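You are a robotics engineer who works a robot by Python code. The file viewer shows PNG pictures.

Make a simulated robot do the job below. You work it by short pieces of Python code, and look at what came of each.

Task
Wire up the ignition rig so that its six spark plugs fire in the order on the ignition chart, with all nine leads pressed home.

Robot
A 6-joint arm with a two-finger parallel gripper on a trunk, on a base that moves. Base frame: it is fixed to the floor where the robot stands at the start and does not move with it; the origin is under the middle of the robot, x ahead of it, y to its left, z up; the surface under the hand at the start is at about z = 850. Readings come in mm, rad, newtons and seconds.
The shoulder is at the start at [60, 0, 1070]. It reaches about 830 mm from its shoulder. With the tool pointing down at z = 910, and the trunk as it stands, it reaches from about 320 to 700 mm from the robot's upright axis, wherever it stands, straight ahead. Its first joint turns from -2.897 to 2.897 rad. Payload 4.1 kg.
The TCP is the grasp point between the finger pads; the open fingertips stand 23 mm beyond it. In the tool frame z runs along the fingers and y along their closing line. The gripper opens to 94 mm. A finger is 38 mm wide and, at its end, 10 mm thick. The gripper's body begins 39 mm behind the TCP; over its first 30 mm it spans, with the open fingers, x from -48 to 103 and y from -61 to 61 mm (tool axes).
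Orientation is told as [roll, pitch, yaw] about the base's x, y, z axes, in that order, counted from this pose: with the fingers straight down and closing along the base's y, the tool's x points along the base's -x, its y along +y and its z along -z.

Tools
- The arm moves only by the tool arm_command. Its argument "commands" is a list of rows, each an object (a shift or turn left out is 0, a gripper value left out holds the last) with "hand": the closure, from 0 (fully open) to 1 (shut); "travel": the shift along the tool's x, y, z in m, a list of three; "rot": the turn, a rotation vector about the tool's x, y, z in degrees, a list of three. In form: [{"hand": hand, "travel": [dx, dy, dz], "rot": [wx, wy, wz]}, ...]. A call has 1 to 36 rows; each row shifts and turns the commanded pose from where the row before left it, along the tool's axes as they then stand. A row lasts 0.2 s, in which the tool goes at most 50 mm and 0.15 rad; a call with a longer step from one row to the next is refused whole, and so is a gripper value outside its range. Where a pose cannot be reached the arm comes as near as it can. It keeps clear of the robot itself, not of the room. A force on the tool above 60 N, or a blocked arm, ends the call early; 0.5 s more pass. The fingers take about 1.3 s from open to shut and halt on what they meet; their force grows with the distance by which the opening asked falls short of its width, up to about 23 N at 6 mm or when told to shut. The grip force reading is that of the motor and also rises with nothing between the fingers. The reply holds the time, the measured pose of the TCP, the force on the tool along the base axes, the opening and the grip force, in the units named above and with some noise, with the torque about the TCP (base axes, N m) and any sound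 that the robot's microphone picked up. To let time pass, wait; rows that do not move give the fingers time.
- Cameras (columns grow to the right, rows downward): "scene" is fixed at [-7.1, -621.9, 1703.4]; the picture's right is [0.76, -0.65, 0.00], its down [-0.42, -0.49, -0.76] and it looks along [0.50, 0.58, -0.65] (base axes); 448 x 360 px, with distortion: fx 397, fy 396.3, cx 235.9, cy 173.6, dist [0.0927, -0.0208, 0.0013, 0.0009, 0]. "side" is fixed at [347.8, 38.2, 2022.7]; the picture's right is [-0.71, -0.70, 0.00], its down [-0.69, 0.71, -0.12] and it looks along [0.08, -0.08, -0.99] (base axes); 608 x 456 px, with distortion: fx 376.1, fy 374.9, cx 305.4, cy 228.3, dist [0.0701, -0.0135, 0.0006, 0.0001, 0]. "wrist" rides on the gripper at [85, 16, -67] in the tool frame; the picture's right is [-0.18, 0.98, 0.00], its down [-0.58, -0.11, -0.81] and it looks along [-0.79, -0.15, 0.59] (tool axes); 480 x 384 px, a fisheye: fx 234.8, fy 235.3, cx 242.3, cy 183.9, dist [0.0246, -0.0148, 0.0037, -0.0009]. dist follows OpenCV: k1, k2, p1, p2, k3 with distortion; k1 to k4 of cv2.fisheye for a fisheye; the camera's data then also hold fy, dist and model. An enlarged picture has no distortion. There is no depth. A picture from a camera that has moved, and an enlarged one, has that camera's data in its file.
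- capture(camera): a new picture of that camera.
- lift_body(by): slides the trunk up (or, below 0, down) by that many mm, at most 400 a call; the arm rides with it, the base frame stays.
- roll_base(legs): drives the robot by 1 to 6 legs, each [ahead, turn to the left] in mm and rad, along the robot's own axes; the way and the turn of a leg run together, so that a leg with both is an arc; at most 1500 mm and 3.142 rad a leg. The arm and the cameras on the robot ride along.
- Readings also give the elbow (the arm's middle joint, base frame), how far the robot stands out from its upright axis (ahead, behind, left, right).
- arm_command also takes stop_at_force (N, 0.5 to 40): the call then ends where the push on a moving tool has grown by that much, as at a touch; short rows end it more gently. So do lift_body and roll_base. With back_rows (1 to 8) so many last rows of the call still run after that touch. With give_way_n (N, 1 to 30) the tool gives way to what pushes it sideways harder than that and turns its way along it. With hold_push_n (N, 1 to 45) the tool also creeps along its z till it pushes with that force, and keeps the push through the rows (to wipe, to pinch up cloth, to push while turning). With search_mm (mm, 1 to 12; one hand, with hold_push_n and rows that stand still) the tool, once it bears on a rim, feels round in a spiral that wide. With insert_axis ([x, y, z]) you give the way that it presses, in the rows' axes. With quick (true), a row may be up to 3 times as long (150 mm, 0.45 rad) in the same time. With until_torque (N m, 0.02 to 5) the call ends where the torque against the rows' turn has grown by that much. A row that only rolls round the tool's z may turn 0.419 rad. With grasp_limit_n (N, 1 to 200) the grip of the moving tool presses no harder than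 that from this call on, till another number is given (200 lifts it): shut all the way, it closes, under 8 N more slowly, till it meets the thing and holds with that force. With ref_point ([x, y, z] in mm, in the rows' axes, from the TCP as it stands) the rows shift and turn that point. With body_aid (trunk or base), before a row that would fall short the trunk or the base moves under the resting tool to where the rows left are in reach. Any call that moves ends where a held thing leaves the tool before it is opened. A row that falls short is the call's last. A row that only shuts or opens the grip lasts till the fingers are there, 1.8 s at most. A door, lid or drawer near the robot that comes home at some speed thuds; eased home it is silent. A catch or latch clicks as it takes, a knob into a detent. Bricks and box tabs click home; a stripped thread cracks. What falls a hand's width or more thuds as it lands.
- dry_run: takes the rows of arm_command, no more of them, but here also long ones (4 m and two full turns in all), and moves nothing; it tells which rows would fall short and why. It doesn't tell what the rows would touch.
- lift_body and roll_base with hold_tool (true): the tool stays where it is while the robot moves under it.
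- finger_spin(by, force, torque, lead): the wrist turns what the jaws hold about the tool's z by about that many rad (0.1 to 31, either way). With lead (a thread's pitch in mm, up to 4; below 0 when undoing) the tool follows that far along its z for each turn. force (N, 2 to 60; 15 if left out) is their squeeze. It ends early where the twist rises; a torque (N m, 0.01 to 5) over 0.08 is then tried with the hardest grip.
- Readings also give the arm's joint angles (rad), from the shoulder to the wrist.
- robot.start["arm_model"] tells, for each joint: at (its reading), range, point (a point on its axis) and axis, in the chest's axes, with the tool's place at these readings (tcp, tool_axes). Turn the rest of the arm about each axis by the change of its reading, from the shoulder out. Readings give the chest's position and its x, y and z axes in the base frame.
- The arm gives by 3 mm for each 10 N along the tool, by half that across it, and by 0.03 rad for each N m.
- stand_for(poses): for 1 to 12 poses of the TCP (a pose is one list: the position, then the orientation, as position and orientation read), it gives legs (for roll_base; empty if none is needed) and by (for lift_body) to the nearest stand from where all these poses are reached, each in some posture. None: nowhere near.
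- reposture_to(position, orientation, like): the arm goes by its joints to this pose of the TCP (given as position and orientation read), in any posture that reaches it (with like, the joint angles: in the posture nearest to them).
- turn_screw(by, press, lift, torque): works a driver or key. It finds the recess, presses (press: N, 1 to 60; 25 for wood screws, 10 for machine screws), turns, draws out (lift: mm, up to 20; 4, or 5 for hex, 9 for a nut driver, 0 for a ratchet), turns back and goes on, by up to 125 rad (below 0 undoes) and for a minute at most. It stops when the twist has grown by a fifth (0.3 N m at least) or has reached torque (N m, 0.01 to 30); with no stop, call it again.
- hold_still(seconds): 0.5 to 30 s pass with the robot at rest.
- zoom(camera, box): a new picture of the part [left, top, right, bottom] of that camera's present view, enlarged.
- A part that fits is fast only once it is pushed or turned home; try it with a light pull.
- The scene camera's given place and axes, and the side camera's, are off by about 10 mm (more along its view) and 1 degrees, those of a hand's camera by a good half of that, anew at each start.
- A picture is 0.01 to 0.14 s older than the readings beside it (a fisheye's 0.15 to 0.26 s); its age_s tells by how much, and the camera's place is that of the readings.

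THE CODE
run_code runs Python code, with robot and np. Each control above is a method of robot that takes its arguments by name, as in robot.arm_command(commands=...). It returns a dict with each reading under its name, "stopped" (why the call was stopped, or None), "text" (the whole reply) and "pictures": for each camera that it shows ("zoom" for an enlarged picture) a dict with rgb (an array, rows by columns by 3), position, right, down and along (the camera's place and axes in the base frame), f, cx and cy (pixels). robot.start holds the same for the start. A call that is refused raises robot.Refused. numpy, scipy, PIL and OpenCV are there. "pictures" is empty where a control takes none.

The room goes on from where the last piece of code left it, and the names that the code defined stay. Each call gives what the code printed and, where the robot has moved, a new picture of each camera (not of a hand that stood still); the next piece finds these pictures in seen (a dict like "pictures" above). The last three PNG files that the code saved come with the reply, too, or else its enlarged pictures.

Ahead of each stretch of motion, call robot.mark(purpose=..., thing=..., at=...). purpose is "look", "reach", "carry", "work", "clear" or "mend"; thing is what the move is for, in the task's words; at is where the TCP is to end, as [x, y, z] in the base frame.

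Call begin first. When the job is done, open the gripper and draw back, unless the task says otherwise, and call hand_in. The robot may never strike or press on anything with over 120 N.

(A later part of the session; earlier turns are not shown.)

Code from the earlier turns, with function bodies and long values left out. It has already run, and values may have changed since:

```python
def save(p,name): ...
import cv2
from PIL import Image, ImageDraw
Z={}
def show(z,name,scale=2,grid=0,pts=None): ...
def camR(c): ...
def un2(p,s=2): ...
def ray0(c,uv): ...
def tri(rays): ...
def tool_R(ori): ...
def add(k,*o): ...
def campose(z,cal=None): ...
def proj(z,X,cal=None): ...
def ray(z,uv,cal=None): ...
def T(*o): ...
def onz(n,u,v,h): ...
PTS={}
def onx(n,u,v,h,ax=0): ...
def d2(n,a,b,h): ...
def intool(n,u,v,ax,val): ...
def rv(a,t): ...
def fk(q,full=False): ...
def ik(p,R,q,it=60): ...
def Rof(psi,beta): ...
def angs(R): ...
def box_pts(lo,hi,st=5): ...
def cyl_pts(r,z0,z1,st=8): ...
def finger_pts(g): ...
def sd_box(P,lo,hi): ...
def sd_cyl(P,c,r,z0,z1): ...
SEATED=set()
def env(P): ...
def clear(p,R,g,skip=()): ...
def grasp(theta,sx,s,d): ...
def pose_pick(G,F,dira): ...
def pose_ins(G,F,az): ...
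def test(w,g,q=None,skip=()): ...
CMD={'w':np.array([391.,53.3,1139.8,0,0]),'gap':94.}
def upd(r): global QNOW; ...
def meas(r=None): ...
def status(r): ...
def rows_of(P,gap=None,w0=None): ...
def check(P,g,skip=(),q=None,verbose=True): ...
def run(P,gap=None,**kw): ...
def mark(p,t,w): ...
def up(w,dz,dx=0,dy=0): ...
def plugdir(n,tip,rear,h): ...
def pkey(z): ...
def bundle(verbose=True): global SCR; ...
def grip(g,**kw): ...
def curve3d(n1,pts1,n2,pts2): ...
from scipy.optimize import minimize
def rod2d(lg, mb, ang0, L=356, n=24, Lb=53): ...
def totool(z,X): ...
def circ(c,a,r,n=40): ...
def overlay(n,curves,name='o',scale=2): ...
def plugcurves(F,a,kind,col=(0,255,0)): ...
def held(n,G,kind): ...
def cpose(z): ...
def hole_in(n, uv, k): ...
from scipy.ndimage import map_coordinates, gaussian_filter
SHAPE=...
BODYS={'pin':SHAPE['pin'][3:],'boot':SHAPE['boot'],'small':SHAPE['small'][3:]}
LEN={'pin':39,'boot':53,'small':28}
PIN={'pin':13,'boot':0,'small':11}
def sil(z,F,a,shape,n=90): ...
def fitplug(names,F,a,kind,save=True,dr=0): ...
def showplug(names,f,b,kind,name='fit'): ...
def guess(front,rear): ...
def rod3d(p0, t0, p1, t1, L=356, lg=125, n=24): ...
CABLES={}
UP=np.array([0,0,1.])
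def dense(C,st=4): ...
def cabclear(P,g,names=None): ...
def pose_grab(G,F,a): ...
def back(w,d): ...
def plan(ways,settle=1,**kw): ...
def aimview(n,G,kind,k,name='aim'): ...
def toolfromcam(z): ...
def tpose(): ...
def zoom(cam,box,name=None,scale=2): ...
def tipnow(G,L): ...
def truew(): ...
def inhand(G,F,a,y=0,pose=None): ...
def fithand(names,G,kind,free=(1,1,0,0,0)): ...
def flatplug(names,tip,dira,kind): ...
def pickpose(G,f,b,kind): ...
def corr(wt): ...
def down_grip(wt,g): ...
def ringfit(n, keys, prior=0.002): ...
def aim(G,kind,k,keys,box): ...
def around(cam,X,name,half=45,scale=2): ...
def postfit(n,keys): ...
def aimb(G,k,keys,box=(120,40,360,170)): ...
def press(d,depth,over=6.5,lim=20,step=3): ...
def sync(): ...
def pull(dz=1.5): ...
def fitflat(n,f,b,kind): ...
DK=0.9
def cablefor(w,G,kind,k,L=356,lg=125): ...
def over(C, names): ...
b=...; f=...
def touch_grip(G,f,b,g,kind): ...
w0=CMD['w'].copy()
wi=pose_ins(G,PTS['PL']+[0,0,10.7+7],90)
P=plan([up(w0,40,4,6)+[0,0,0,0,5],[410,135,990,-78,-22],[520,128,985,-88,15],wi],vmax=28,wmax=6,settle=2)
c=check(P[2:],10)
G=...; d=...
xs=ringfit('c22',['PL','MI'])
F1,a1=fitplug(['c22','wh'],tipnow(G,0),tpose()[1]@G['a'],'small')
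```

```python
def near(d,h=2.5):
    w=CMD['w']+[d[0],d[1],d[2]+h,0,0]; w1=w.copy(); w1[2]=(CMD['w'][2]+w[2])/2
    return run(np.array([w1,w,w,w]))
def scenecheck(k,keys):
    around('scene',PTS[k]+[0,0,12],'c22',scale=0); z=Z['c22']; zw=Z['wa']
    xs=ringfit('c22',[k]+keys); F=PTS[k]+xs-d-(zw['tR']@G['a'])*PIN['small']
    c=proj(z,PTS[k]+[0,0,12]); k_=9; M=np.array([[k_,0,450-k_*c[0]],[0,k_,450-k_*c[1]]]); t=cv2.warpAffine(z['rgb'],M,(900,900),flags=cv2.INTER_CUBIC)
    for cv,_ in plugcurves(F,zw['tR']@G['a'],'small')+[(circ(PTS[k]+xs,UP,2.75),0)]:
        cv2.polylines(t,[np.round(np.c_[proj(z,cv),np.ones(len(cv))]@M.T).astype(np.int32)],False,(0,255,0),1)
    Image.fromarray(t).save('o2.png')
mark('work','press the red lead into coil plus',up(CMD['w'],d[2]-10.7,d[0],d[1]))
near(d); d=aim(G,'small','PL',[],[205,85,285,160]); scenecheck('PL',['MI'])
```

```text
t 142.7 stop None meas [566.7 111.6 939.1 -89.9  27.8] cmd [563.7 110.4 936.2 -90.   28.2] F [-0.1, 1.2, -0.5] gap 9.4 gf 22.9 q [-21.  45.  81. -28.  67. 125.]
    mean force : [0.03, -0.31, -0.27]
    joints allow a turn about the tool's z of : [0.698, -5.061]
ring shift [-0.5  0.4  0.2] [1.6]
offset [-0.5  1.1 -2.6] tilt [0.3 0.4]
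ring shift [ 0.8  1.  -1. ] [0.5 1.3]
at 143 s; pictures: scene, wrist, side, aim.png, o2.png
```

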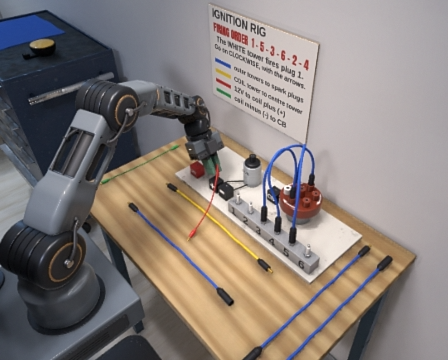

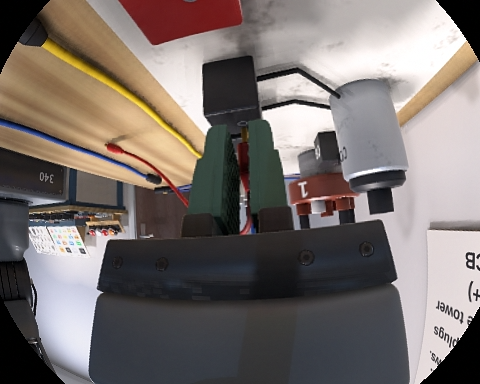

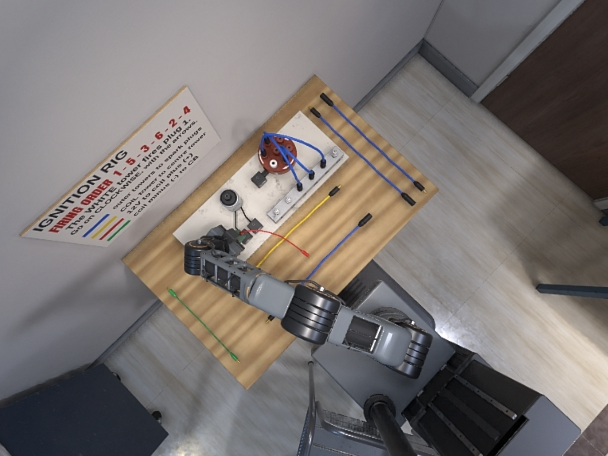

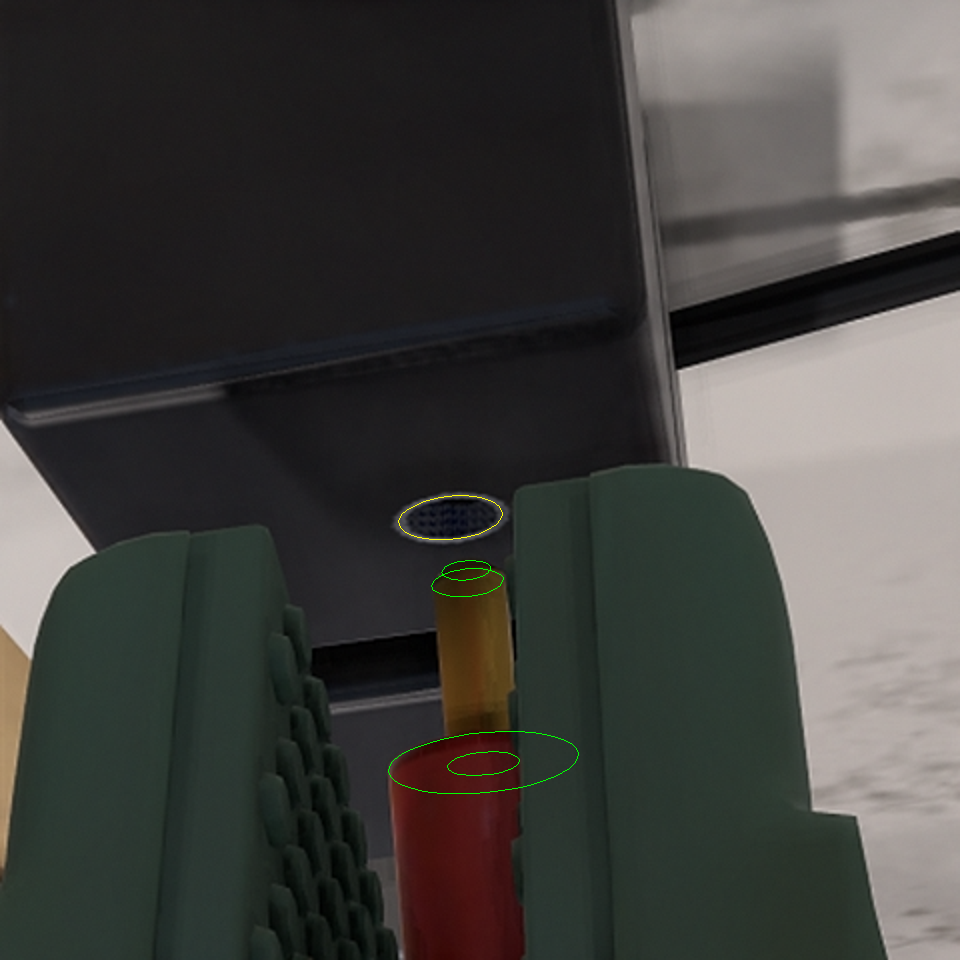

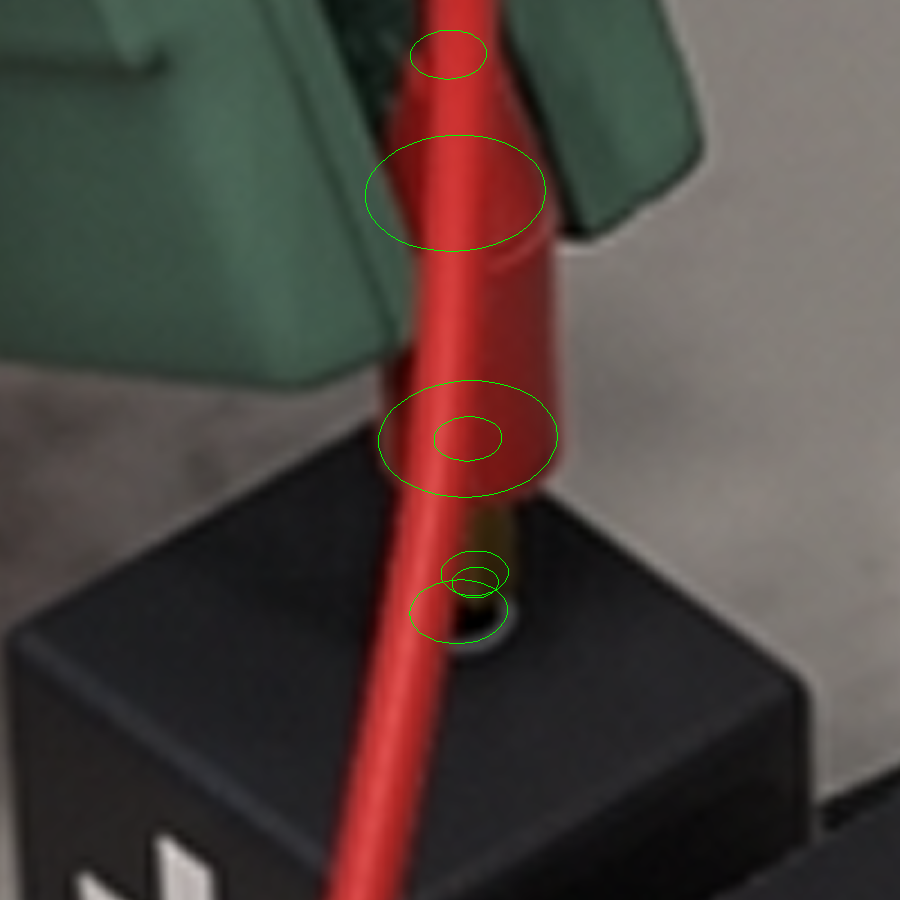

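```python
def press_small(d,over=4.5,lim=14):
    w=CMD['w']+[d[0],d[1],0,0,0]; tot=-d[2]+10.7+over
    z=[0.3,1.2]; n=int(np.ceil((tot-1.2)/2)); z+=[1.2+(tot-1.2)*(i+1)/n for i in range(n)]+[tot]*2; z0=tpose()[0][2]
    r=run(np.array([up(w,-v) for v in z]),stop_at_force=lim); print('went %.1f of %.1f'%(z0-tpose()[0][2],-d[2]+10.7)); return r
r=press_small(d)
zoom('wrist',[205,95,285,170],'w31'); around('scene',PTS['PL']+[0,0,12],'c22')
```

```text
t 145.5 stop None meas [564.8 113.3 925.9 -89.8  28.4] cmd [563.3 111.5 918.5 -90.   28.2] F [0.6, -2.3, 10.4] gap 9.4 gf 22.8 q [-21.  47.  81. -29.  66. 127.]
    mean force : [0.8, -2.74, 10.91]
    joints allow a turn about the tool's z of : [0.698, -5.061]
    heard : snap
went 15.5 of 13.3
at 146 s; pictures: scene, wrist, side, w31.png, c22.png
```

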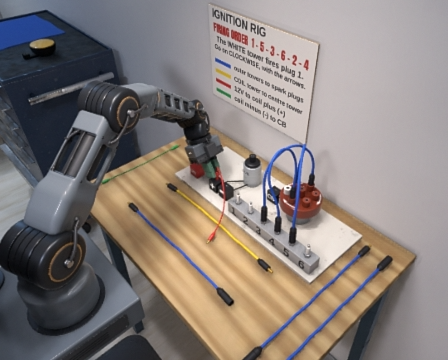

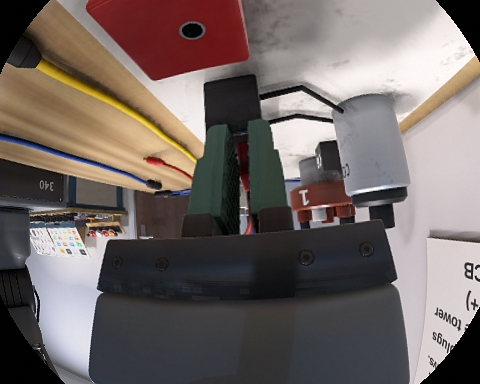

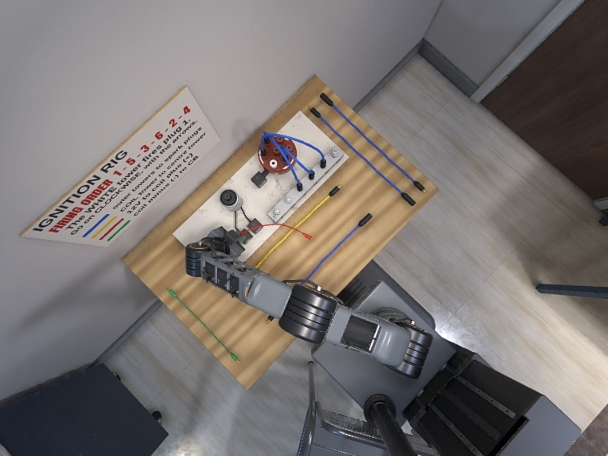

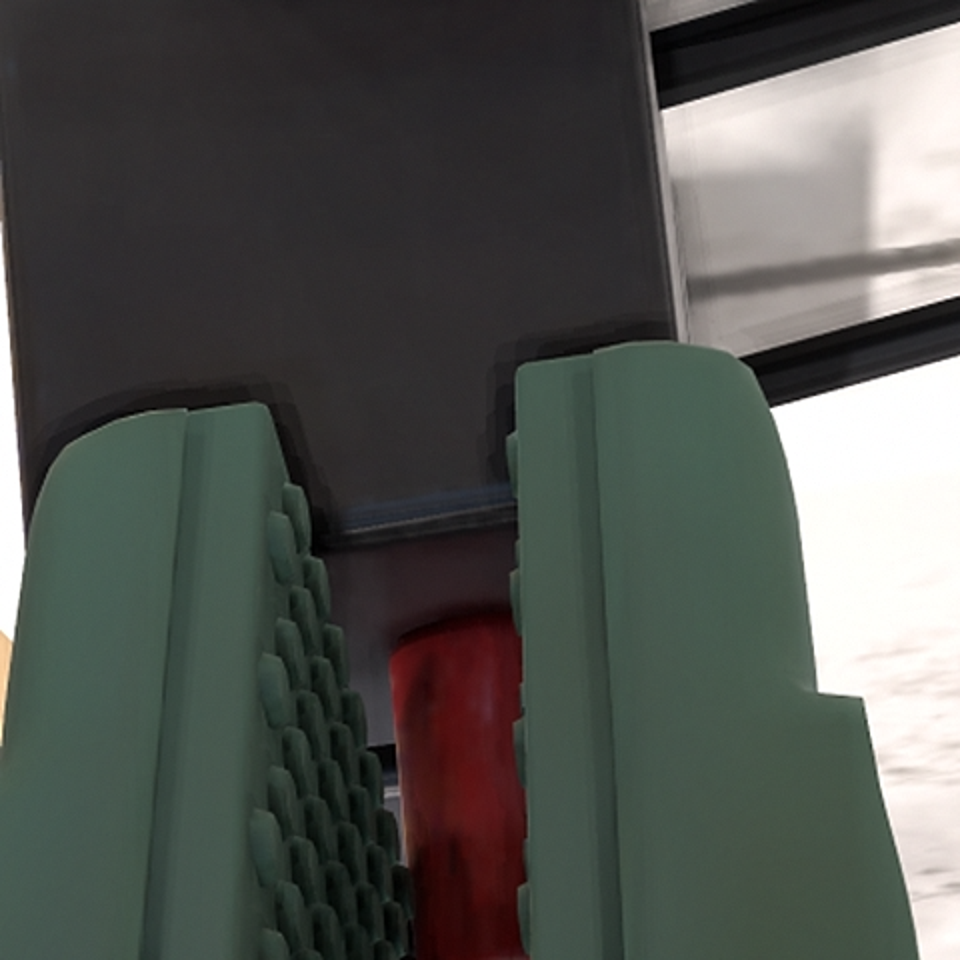

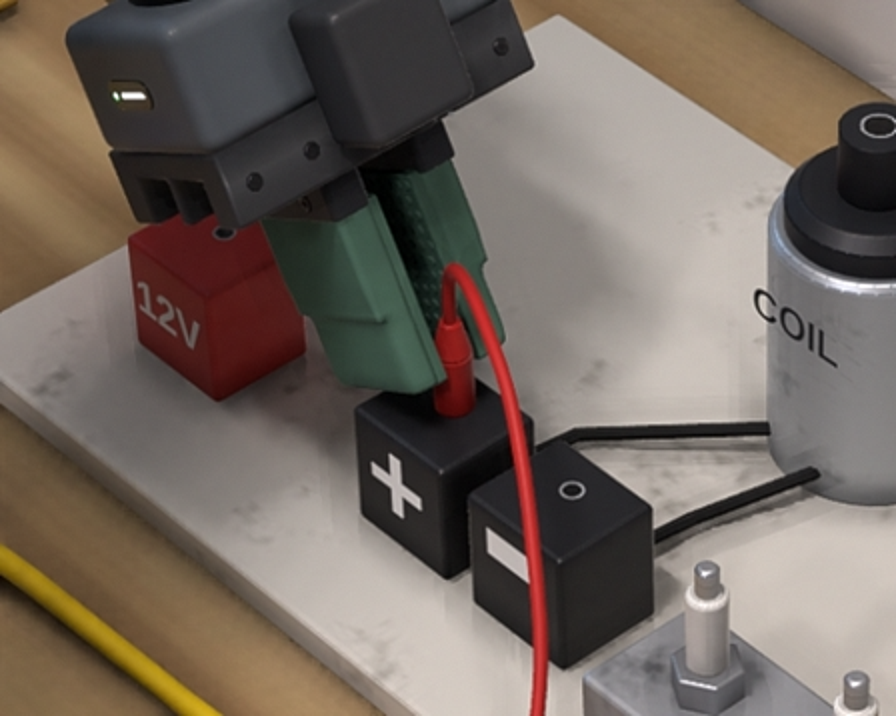

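```python
pull(1.2); SEATED.add('PL')
around('side',(425,-40,865),'s19'); around('scene',(425,-40,865),'c23')
```

```text
t 148.6 stop None meas [566.1 112.5 928.3 -89.7  27.4] cmd [563.3 111.5 927.4 -90.   28.2] F [1.0, 1.7, -6.8] gap 9.4 gf 22.9 q [-21.  46.  81. -28.  66. 126.]
    mean force : [2.12, 1.25, -7.17]
    joints allow a turn about the tool's z of : [0.698, -5.061]
rose by 3.3
at 149 s; pictures: scene, wrist, side, s19.png, c23.png
```

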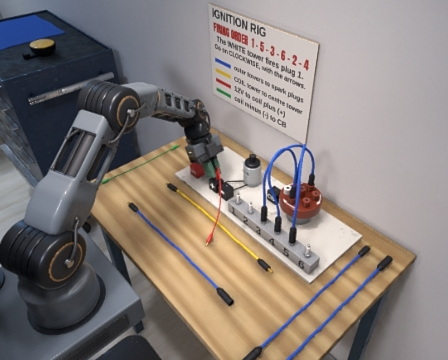

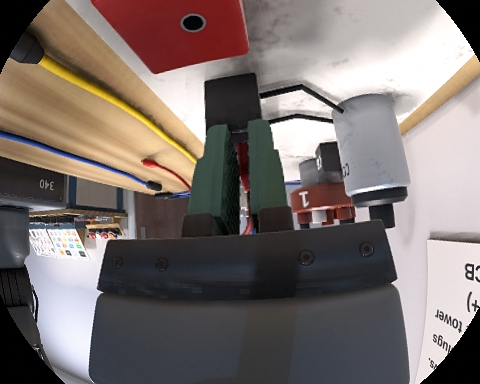

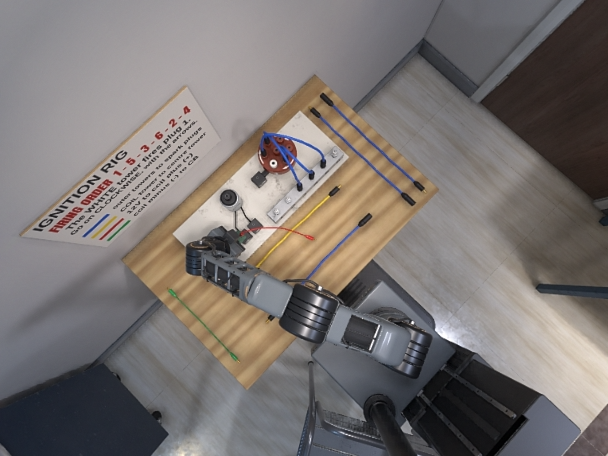

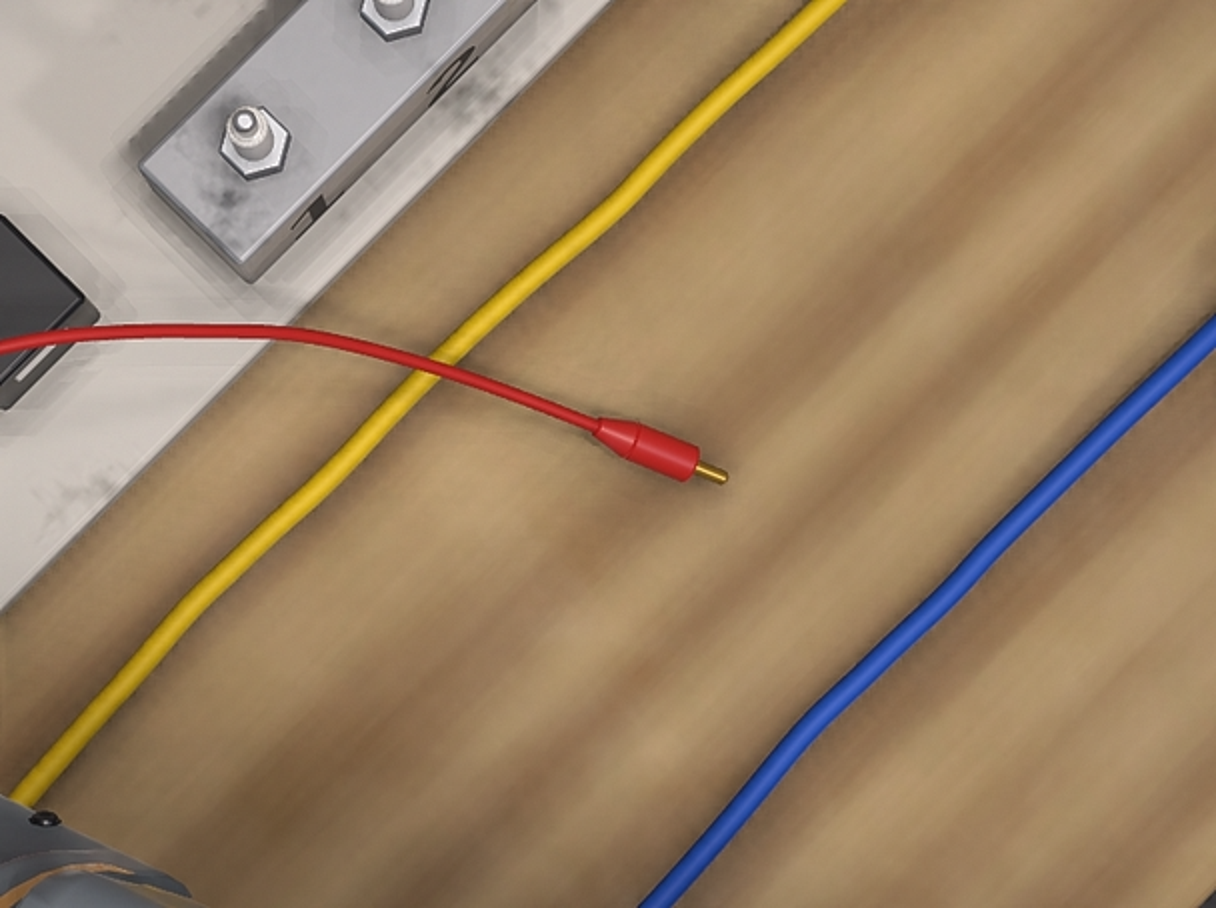

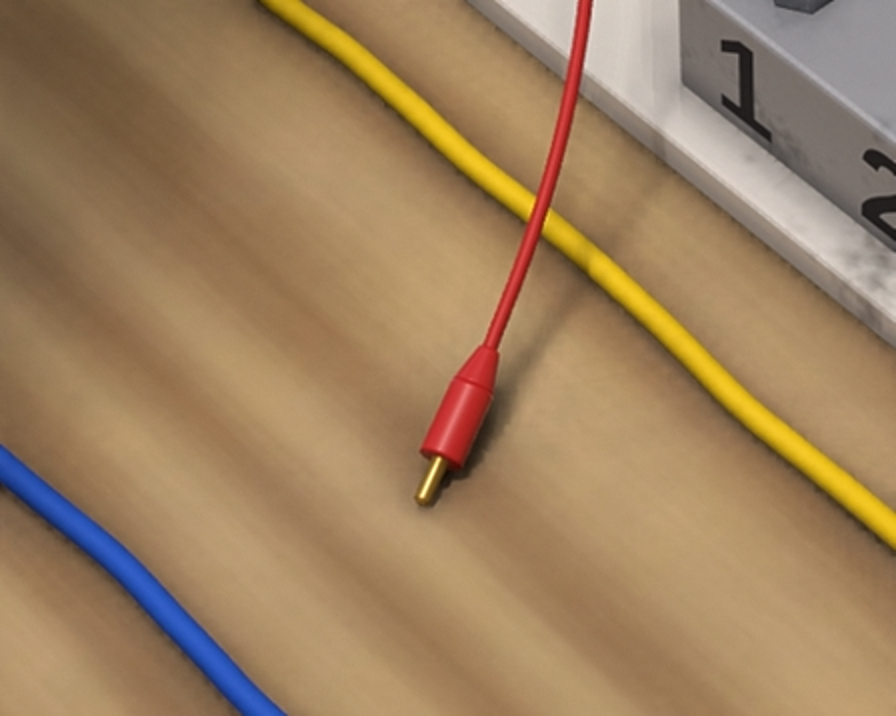

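```python
zoom('wrist',[205,95,285,170],'w31'); around('scene',PTS['PL']+[0,0,12],'c22')
f,a=guess([('s19',695,465),('c23',440,458)],[('s19',597,428),('c23',490,347)])
Fb,ab=fitplug(['s19','c23'],f,a,'small')
```

```text
guess len 28.4 [0.3 0.3] [0.4 0.4]
F [409.9 -52.8 855.6] dir -156.0 dip 20.0 moved [ 0.8  0.5 -1.1  0.5  0.3] score 1.16
at 149 s; pictures: w31.png, c22.png, fit.png
```

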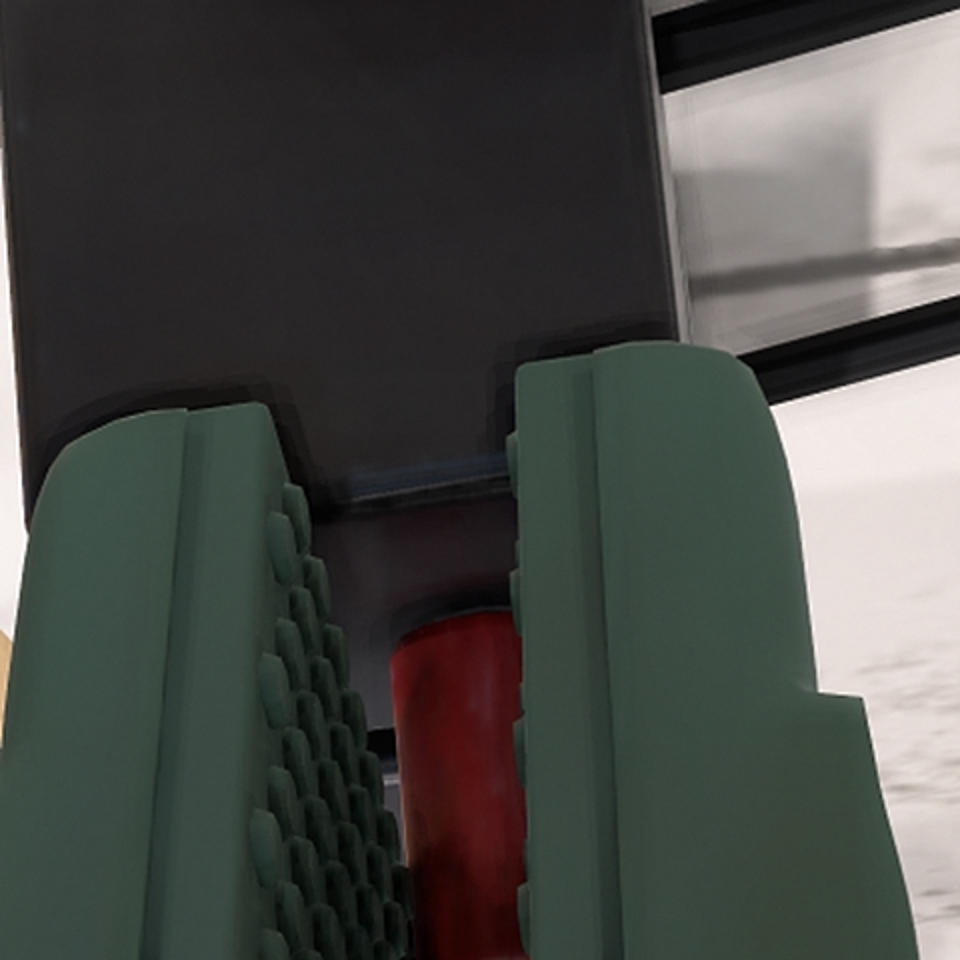

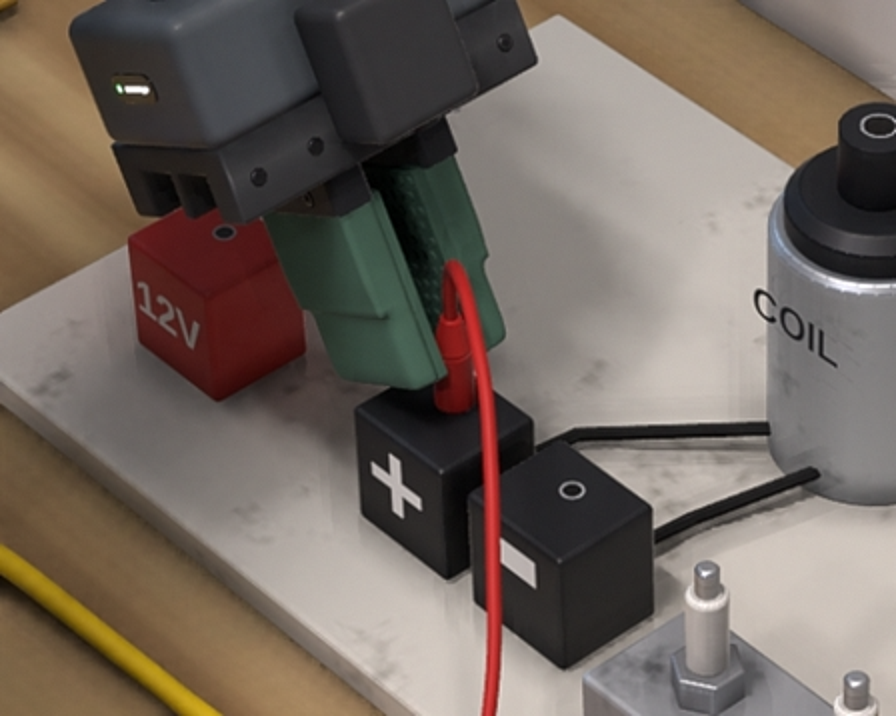

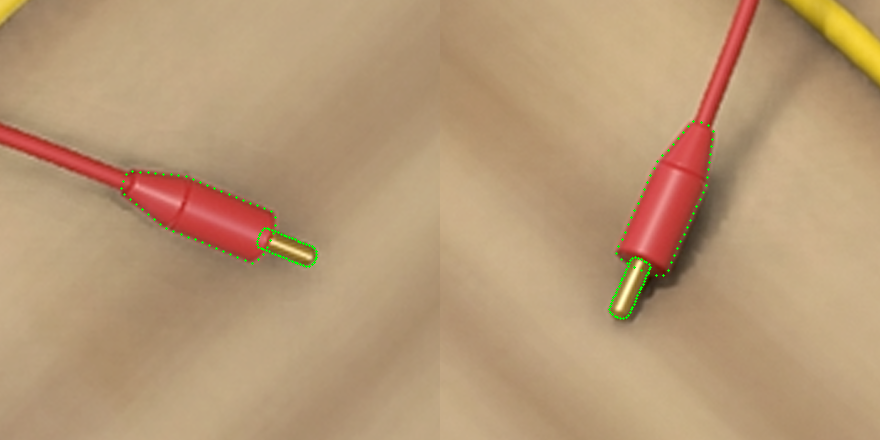

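```python
mark('mend','press the red lead home in coil plus again',up(CMD['w'],-7))
w=CMD['w'].copy()
r=run(np.array([up(w,z) for z in (-2,-4,-6,-7.5,-7.5,-7.5)]),stop_at_force=22)
zoom('wrist',[205,95,285,170],'w31'); around('scene',PTS['PL']+[0,0,12],'c22')
```

```text
t 150.0 stop None meas [565.5 112.8 926.2 -89.9  28.2] cmd [563.3 111.5 919.9 -90.   28.2] F [-0.3, 0.0, 6.4] gap 9.4 gf 22.9 q [-21.  47.  81. -29.  66. 126.]
    mean force : [-0.46, 0.39, 6.75]
    joints allow a turn about the tool's z of : [0.698, -5.061]
at 150 s; pictures: scene, wrist, side, w31.png, c22.png
```

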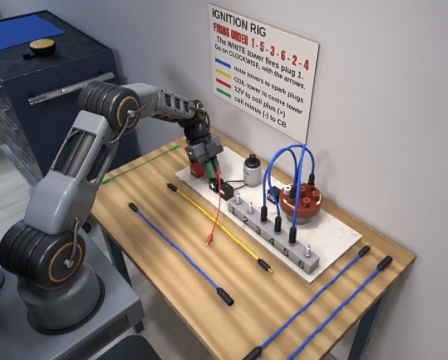

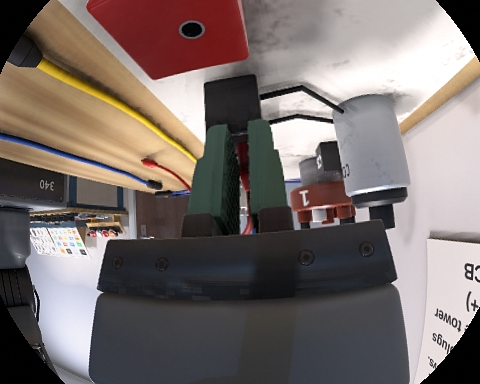

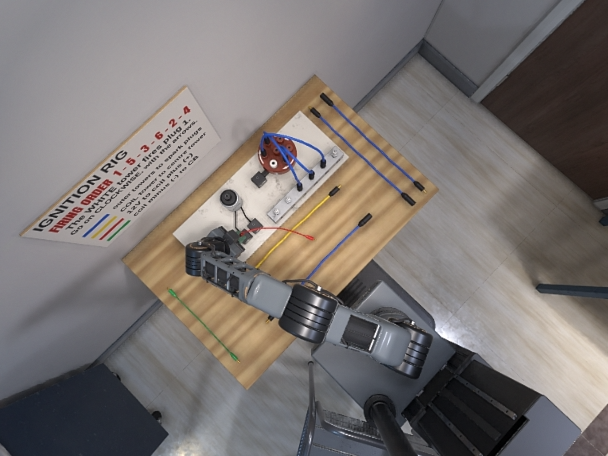

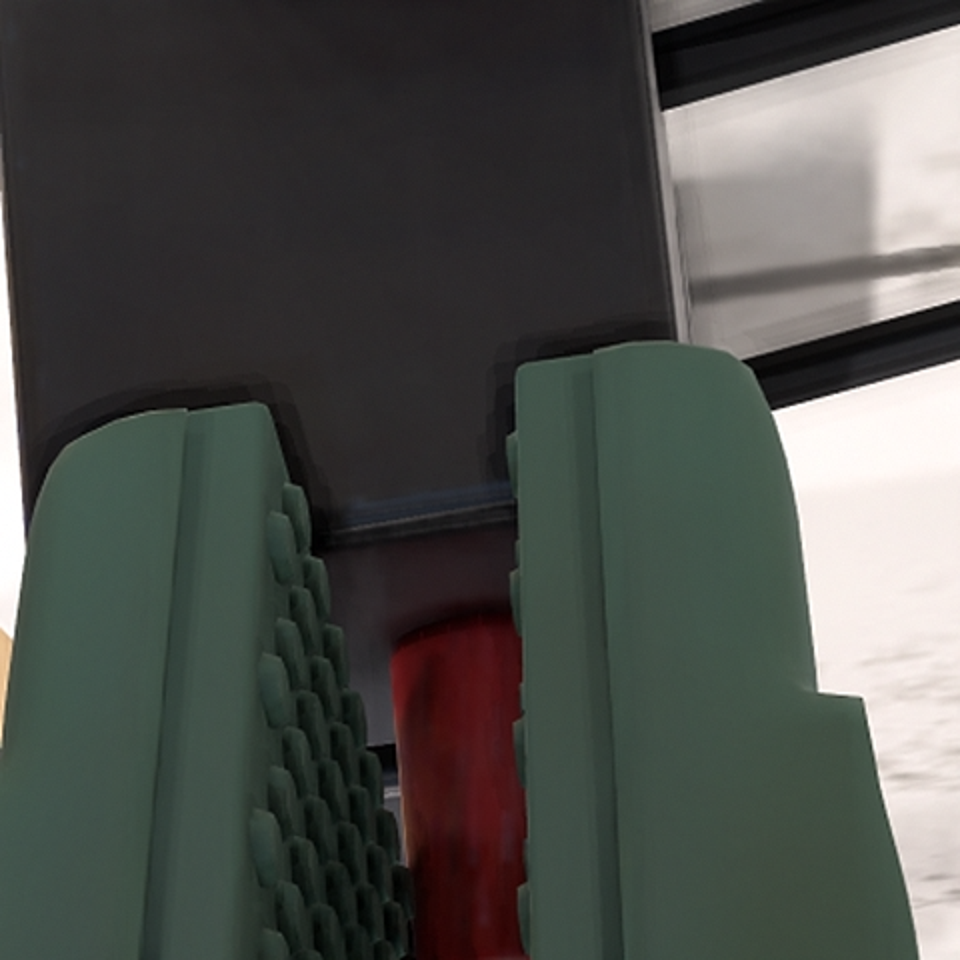

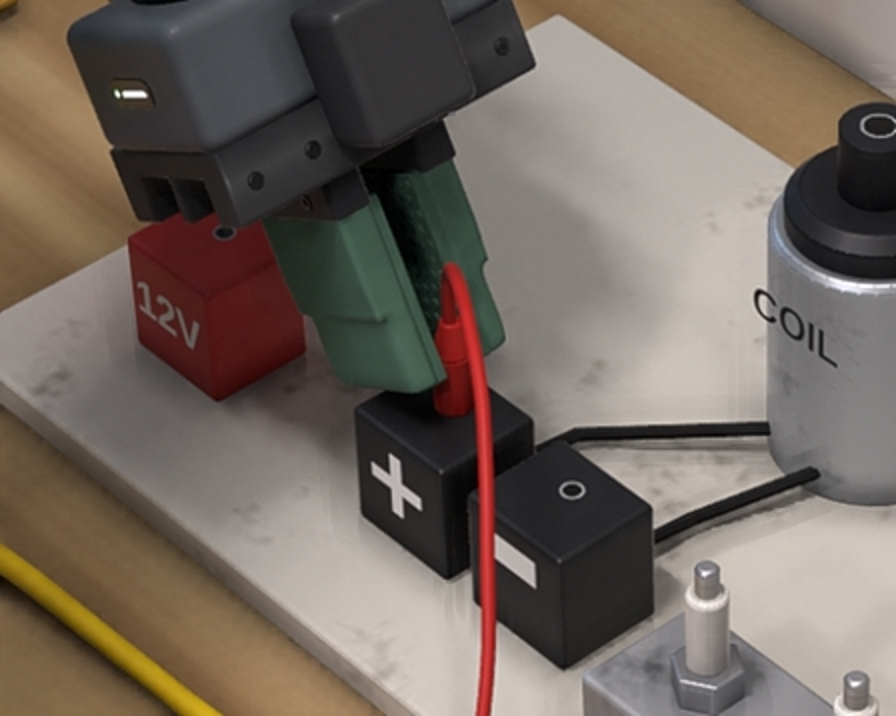

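```python
def release(g,dz=2.5):
    run(np.array([up(CMD['w'],dz)])); grip(g); sync()
mark('clear','red lead, first plug',back(CMD['w'],35)); release(18); w0=CMD['w'].copy()
around('side',Fb,'s19',scale=0); around('scene',Fb,'c23',scale=0); Fb,ab=fitplug(['s19','c23'],Fb,ab,'small')
CABLES['red']=rod3d(PTS['PL']+28*UP,UP,Fb-28*ab,-ab,L=234,lg=85); print('apex',CABLES['red'][CABLES['red'][:,2].argmax()])
G=grasp(29,1,13.8,6.5); G['F'][1]=-.2; wg=pose_grab(G,Fb,ab); print(wg)
P=plan([back(w0,35),[490,120,1015,-55,5],[425,10,990,5,-28],up(wg,25)],vmax=38)
c=check(P[2:],20); cabclear(P,20); check([wg],20,q=c['q']); cabclear([wg],20,['red'])
```

```text
t 150.4 stop None meas [565.6 112.7 926.2 -89.8  28.1] cmd [563.3 111.5 922.4 -90.   28.2] F [0.3, -0.2, 2.9] gap 9.4 gf 22.5 q [-21.  47.  81. -29.  66. 126.]
    joints allow a turn about the tool's z of : [0.698, -5.061]
t 151.2 stop None meas [566.2 114.2 925.1 -89.8  28.1] cmd [563.3 111.5 922.4 -90.   28.2] F [0.1, 0.2, 0.4] gap 18.2 gf 0.0 q [-21.  47.  81. -29.  66. 126.]
    mean force : [-0.16, -0.02, 1.23]
    joints allow a turn about the tool's z of : [0.698, -5.061]
F [409.9 -52.7 856.4] dir -154.7 dip 19.7 moved [-0.1  0.3  0.8 -0.3  0.1] score 1.11
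apex [540.7  53.6 959.7]
[424.3 -45.7 884.8  25.3 -41.3]
rows 21 ikerr 0.000 limit margin [141.  77.  39. 139.  35.  53.] max dq 10 min|q6| 55 qend [ -1.  41. 101. -16.  78. -16.] clear [(24.2, 'block', 'P1', 19), (24.2, 'block', 'P1', 20), (29.5, 'block', 'P1', 18)]
E [255, 261, 260, 261, 261, 260, 257, 255, 248, 235, 220, 205, 190, 176, 163, 152, 141, 132, 125, 123, 118, 114, 114]
B [222, 229, 226, 224, 219, 215, 211, 207, 202, 195, 185, 173, 160, 146, 133, 120, 108, 97, 87, 78, 73, 70, 70]
A [240, 245, 246, 252, 255, 257, 259, 260, 257, 252, 241, 227, 213, 199, 187, 173, 162, 151, 140, 132, 129, 128, 128]
red [7, 15, 26, 34, 42, 50, 57, 63, 68, 71, 74, 76, 77, 76, 76, 75, 69, 61, 45, 24, 10, 4, 4]
rows 1 ikerr 0.000 limit margin [163.  74.  47. 147.  40. 157.] max dq 0 min|q6| 75 qend [ -1.  44. 100. -17.  75. -15.] clear [(5.0, 'finger', 'table', 0)]
red [-1]
at 151 s; pictures: scene, wrist, side, fit.png
```

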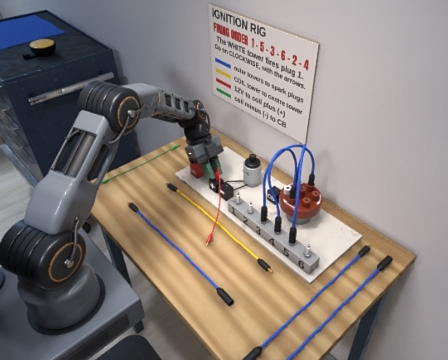

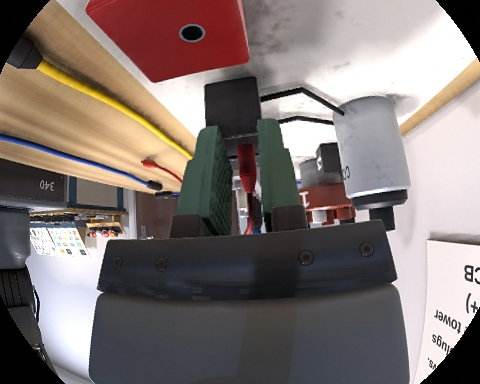

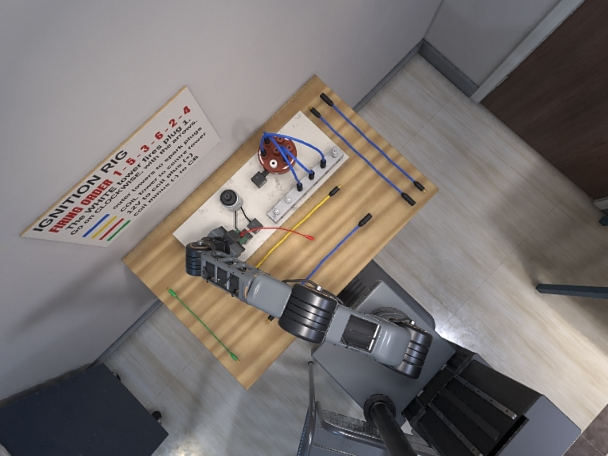

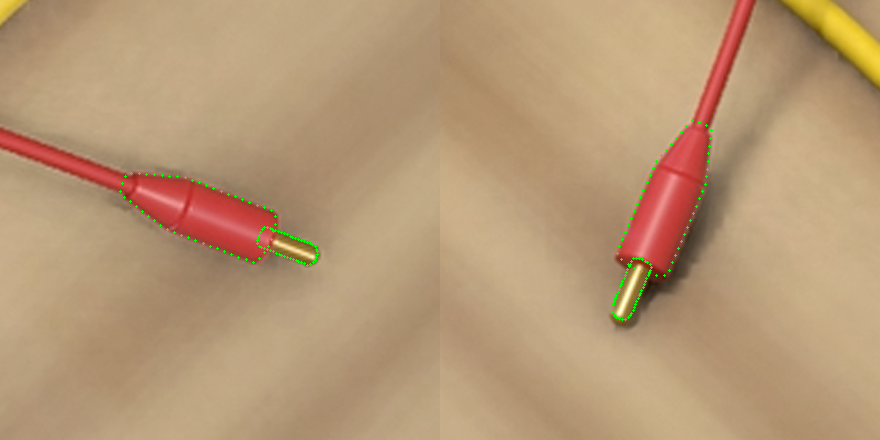

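```python
G=grasp(31,1,14.3,6.5); G['F'][1]=-.2; wg=pose_grab(G,Fb,ab)
P=plan([back(w0,35),[490,120,1015,-55,5],[425,10,990,5,-28],up(wg,22)],vmax=38,settle=2)
mark('reach','red lead, second plug',wg)
r=run(P,gap=[18]*4+[22]*(len(P)-4))
zoom('wrist',[190,70,300,200],'w34',0); around('scene',Fb,'c23',scale=0); around('side',Fb,'s19',scale=0)
F1,a1=fitplug(['c23','s19'],Fb,ab,'small',save=False); showplug(['w34','c23','s19'],F1,a1,'small')
```

```text
t 155.9 stop None meas [426.1 -46.2 906.9  25.4 -39. ] cmd [423.8 -45.9 907.   25.3 -39.3] F [0.3, 0.8, -0.3] gap 22.1 gf 0.0 q [ -0.  40. 102. -16.  75. -16.]
    mean force : [0.43, 0.03, -0.26]
    joints allow a turn about the tool's z of : [3.142, -2.618]
F [416.8 -44.2 843.7] dir -157.4 dip 34.1 moved [ 5.8  7.4 -9.6  2.2  2.9] score 0.43
at 156 s; pictures: scene, wrist, side, fit.png
```

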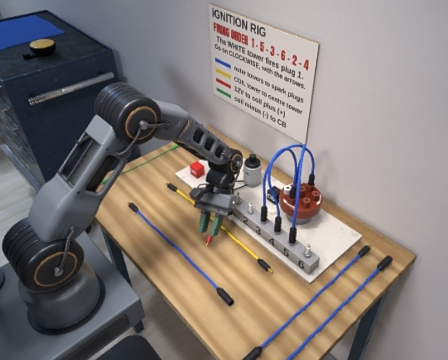

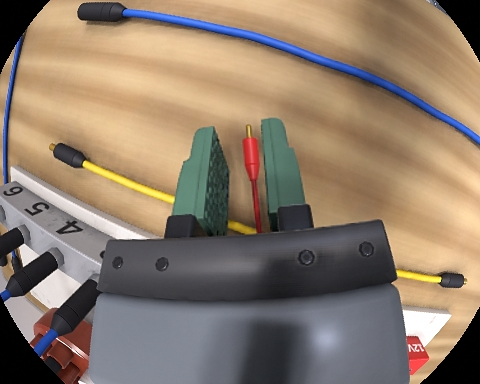

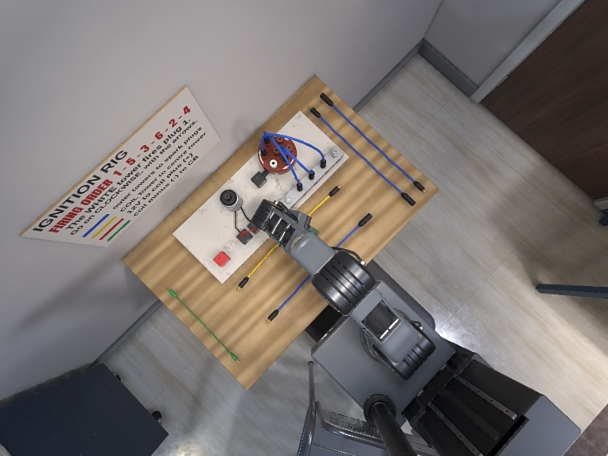

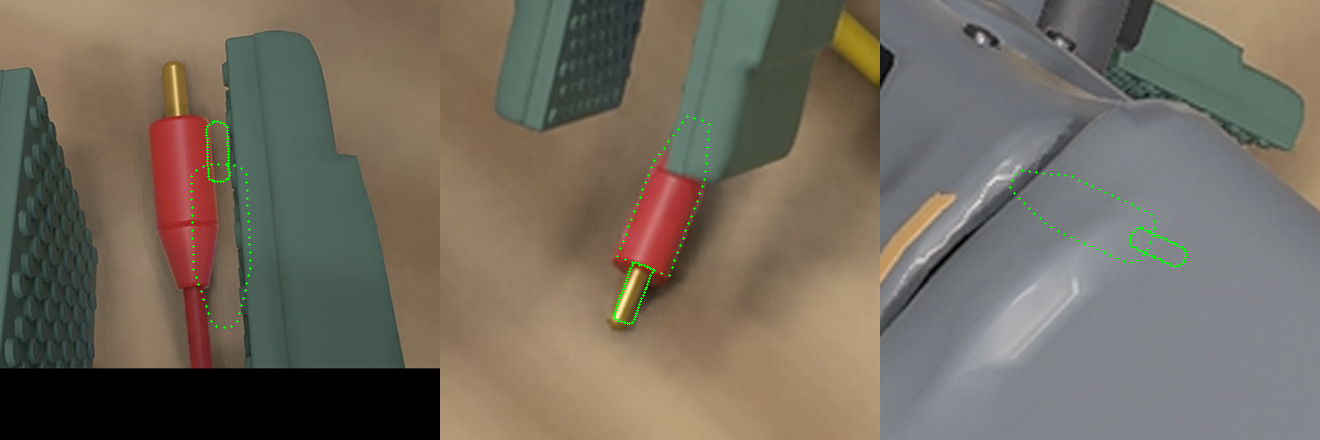

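```python
def fitshift(n,f,b,kind,show_=True):
    z=Z[n]; ims=[gaussian_filter(np.sqrt(z['rgb'][...,c].astype(float)),.7) for c in range(3)]; L=LEN[kind]; C=f-b*L/2
    def pose(x):
        a=rv(UP,x[2]/20)@b; return C+[x[0],x[1],0]+a*L/2,a
    def score(x,wmm):
        F,a=pose(x); tot=0; w=max(1.,wmm*z['f']/abs((F-campose(z)[0])@campose(z)[1][:,2]))
        for shape,wt,np_ in [(BODYS[kind],1,90)]+([(SHAPE[kind][:3],.5,40)] if kind!='boot' else []):
            p,nn=sil(z,F,a,shape,np_); d=0
            for im in ims: d=d+(map_coordinates(im,(p+w*nn).T[::-1],order=1,mode='nearest')-map_coordinates(im,(p-w*nn).T[::-1],order=1,mode='nearest'))**2
            tot+=wt*np.tanh(np.sqrt(d)/6).mean()
        return -tot
    x=min([np.array([i,j,0.]) for i in np.arange(-3.6,3.7,1.2) for j in np.arange(-3.6,3.7,1.2)],key=lambda x:score(x,1))
    for wmm,st in [(.7,.6),(.3,.3)]:
        x=minimize(score,x,args=(wmm,),method='Nelder-Mead',options=dict(initial_simplex=np.vstack([x,x+st*np.eye(3)]),xatol=.03,fatol=1e-4,maxfev=200)).x
    F,a=pose(x)
    if show_: showplug([n],F,a,kind)
    print('shifted F',F,'dir %.1f'%np.degrees(np.arctan2(a[1],a[0])),'moved',x); return F,a
F1,a1=fitshift('w34',Fb,ab,'small',False)
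wg=pose_grab(G,F1,a1); run(plan([corr(wg)],settle=2,vmax=12),gap=19)
zoom('wrist',[190,80,310,220],'w35',0); around('scene',Fb,'c23',scale=0)
F2,a2=fitshift('w35',F1,a1,'small',False); showplug(['w35','c23'],F2,a2,'small'); print(pose_grab(G,F2,a2),truew())
```

```text
shifted F [409.  -53.4 856.4] dir -154.6 moved [-0.9 -0.7  0.1]
t 157.2 stop None meas [424.1 -45.2 886.5  25.4 -39. ] cmd [422.3 -45.3 886.2  25.4 -39.3] F [0.2, 0.5, 0.3] gap 19.4 gf 0.1 q [ -0.  42. 102. -16.  73. -15.]
    mean force : [0.09, -0.4, 0.2]
    joints allow a turn about the tool's z of : [3.142, -2.618]
shifted F [412.  -53.4 856.4] dir -153.2 moved [2.8 0.3 0.5]
[425.7 -46.2 885.   26.8 -39.3] [422.6 -46.4 885.2  25.4 -39.1]
at 157 s; pictures: scene, wrist, side, fit.png
```

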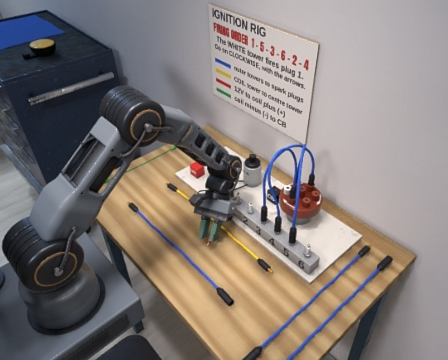

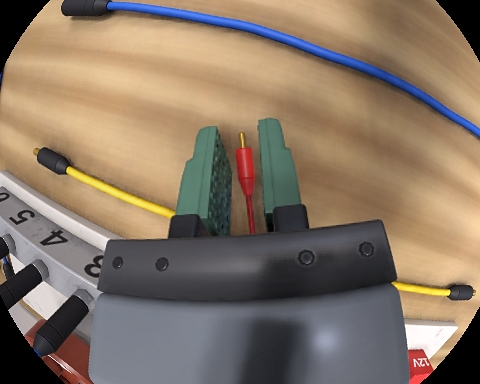

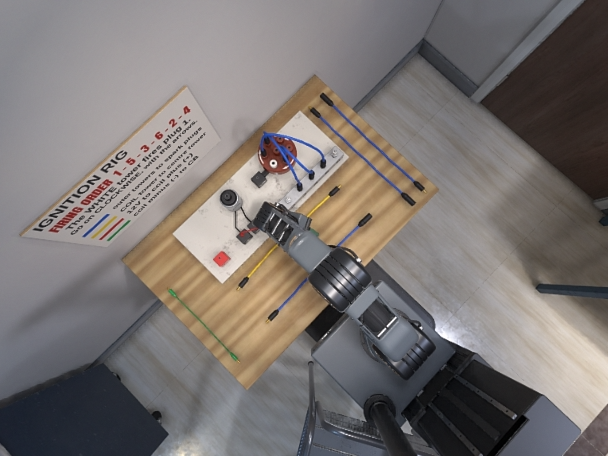

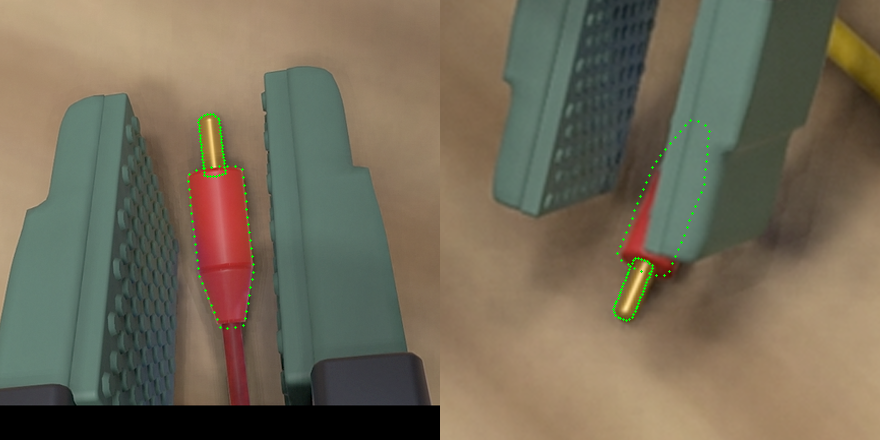

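```python
wg=pose_grab(G,F2,a2); w=corr(wg); run(np.array([w,w,w]))
zoom('wrist',[190,80,310,220],'w35',0); F2,a2=fitshift('w35',F2,a2,'small',False); G1=inhand(G,F2,a2); print('s',(G1['F']-[-19,0,23])@G1['a'],'d',-(G1['F']-[-19,0,23])@np.array([-G1['a'][2],0,G1['a'][0]]))
s_=(G1['F']-[-19,0,23])@G1['a']
if 12.8<s_<16.3:
    grip(0); zoom('wrist',[190,80,310,220],'wh',0); G=fithand(['wh'],G1,'small'); overlay('wh',held('wh',G,'small'),'o1'); print('s',(G['F']-[-19,0,23])@G['a'])
```

```text
t 158.0 stop None meas [426.1 -44.6 886.9  26.8 -39. ] cmd [425.3 -45.1 886.   26.8 -39.3] F [0.4, -0.6, 1.0] gap 19.4 gf 0.0 q [ -1.  43. 101. -17.  73. -16.]
    mean force : [0.2, -0.38, -0.21]
    joints allow a turn about the tool's z of : [3.142, -2.618]
shifted F [412.1 -52.5 856.4] dir -153.7 moved [ 0.2  0.8 -0.2]
off plane y -0.2, 0.5 deg
in hand F [-6.6  0.  32.3] theta 31.3
s 14.378621991780587 d 5.777568961166163
t 158.8 stop None meas [426.1 -44.5 886.9  26.8 -39. ] cmd [425.3 -45.1 886.   26.8 -39.3] F [0.6, 0.1, -0.1] gap 9.2 gf 23.1 q [ -1.  43. 101. -17.  73. -16.]
    mean force : [-0.09, -0.08, -0.27]
    joints allow a turn about the tool's z of : [3.142, -2.618]
in hand F [-6.2 -0.  32.9] theta 31.3 moved [-0.   0.7]
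s 15.09441331258137
at 159 s; pictures: scene, wrist, side, o1.png
```

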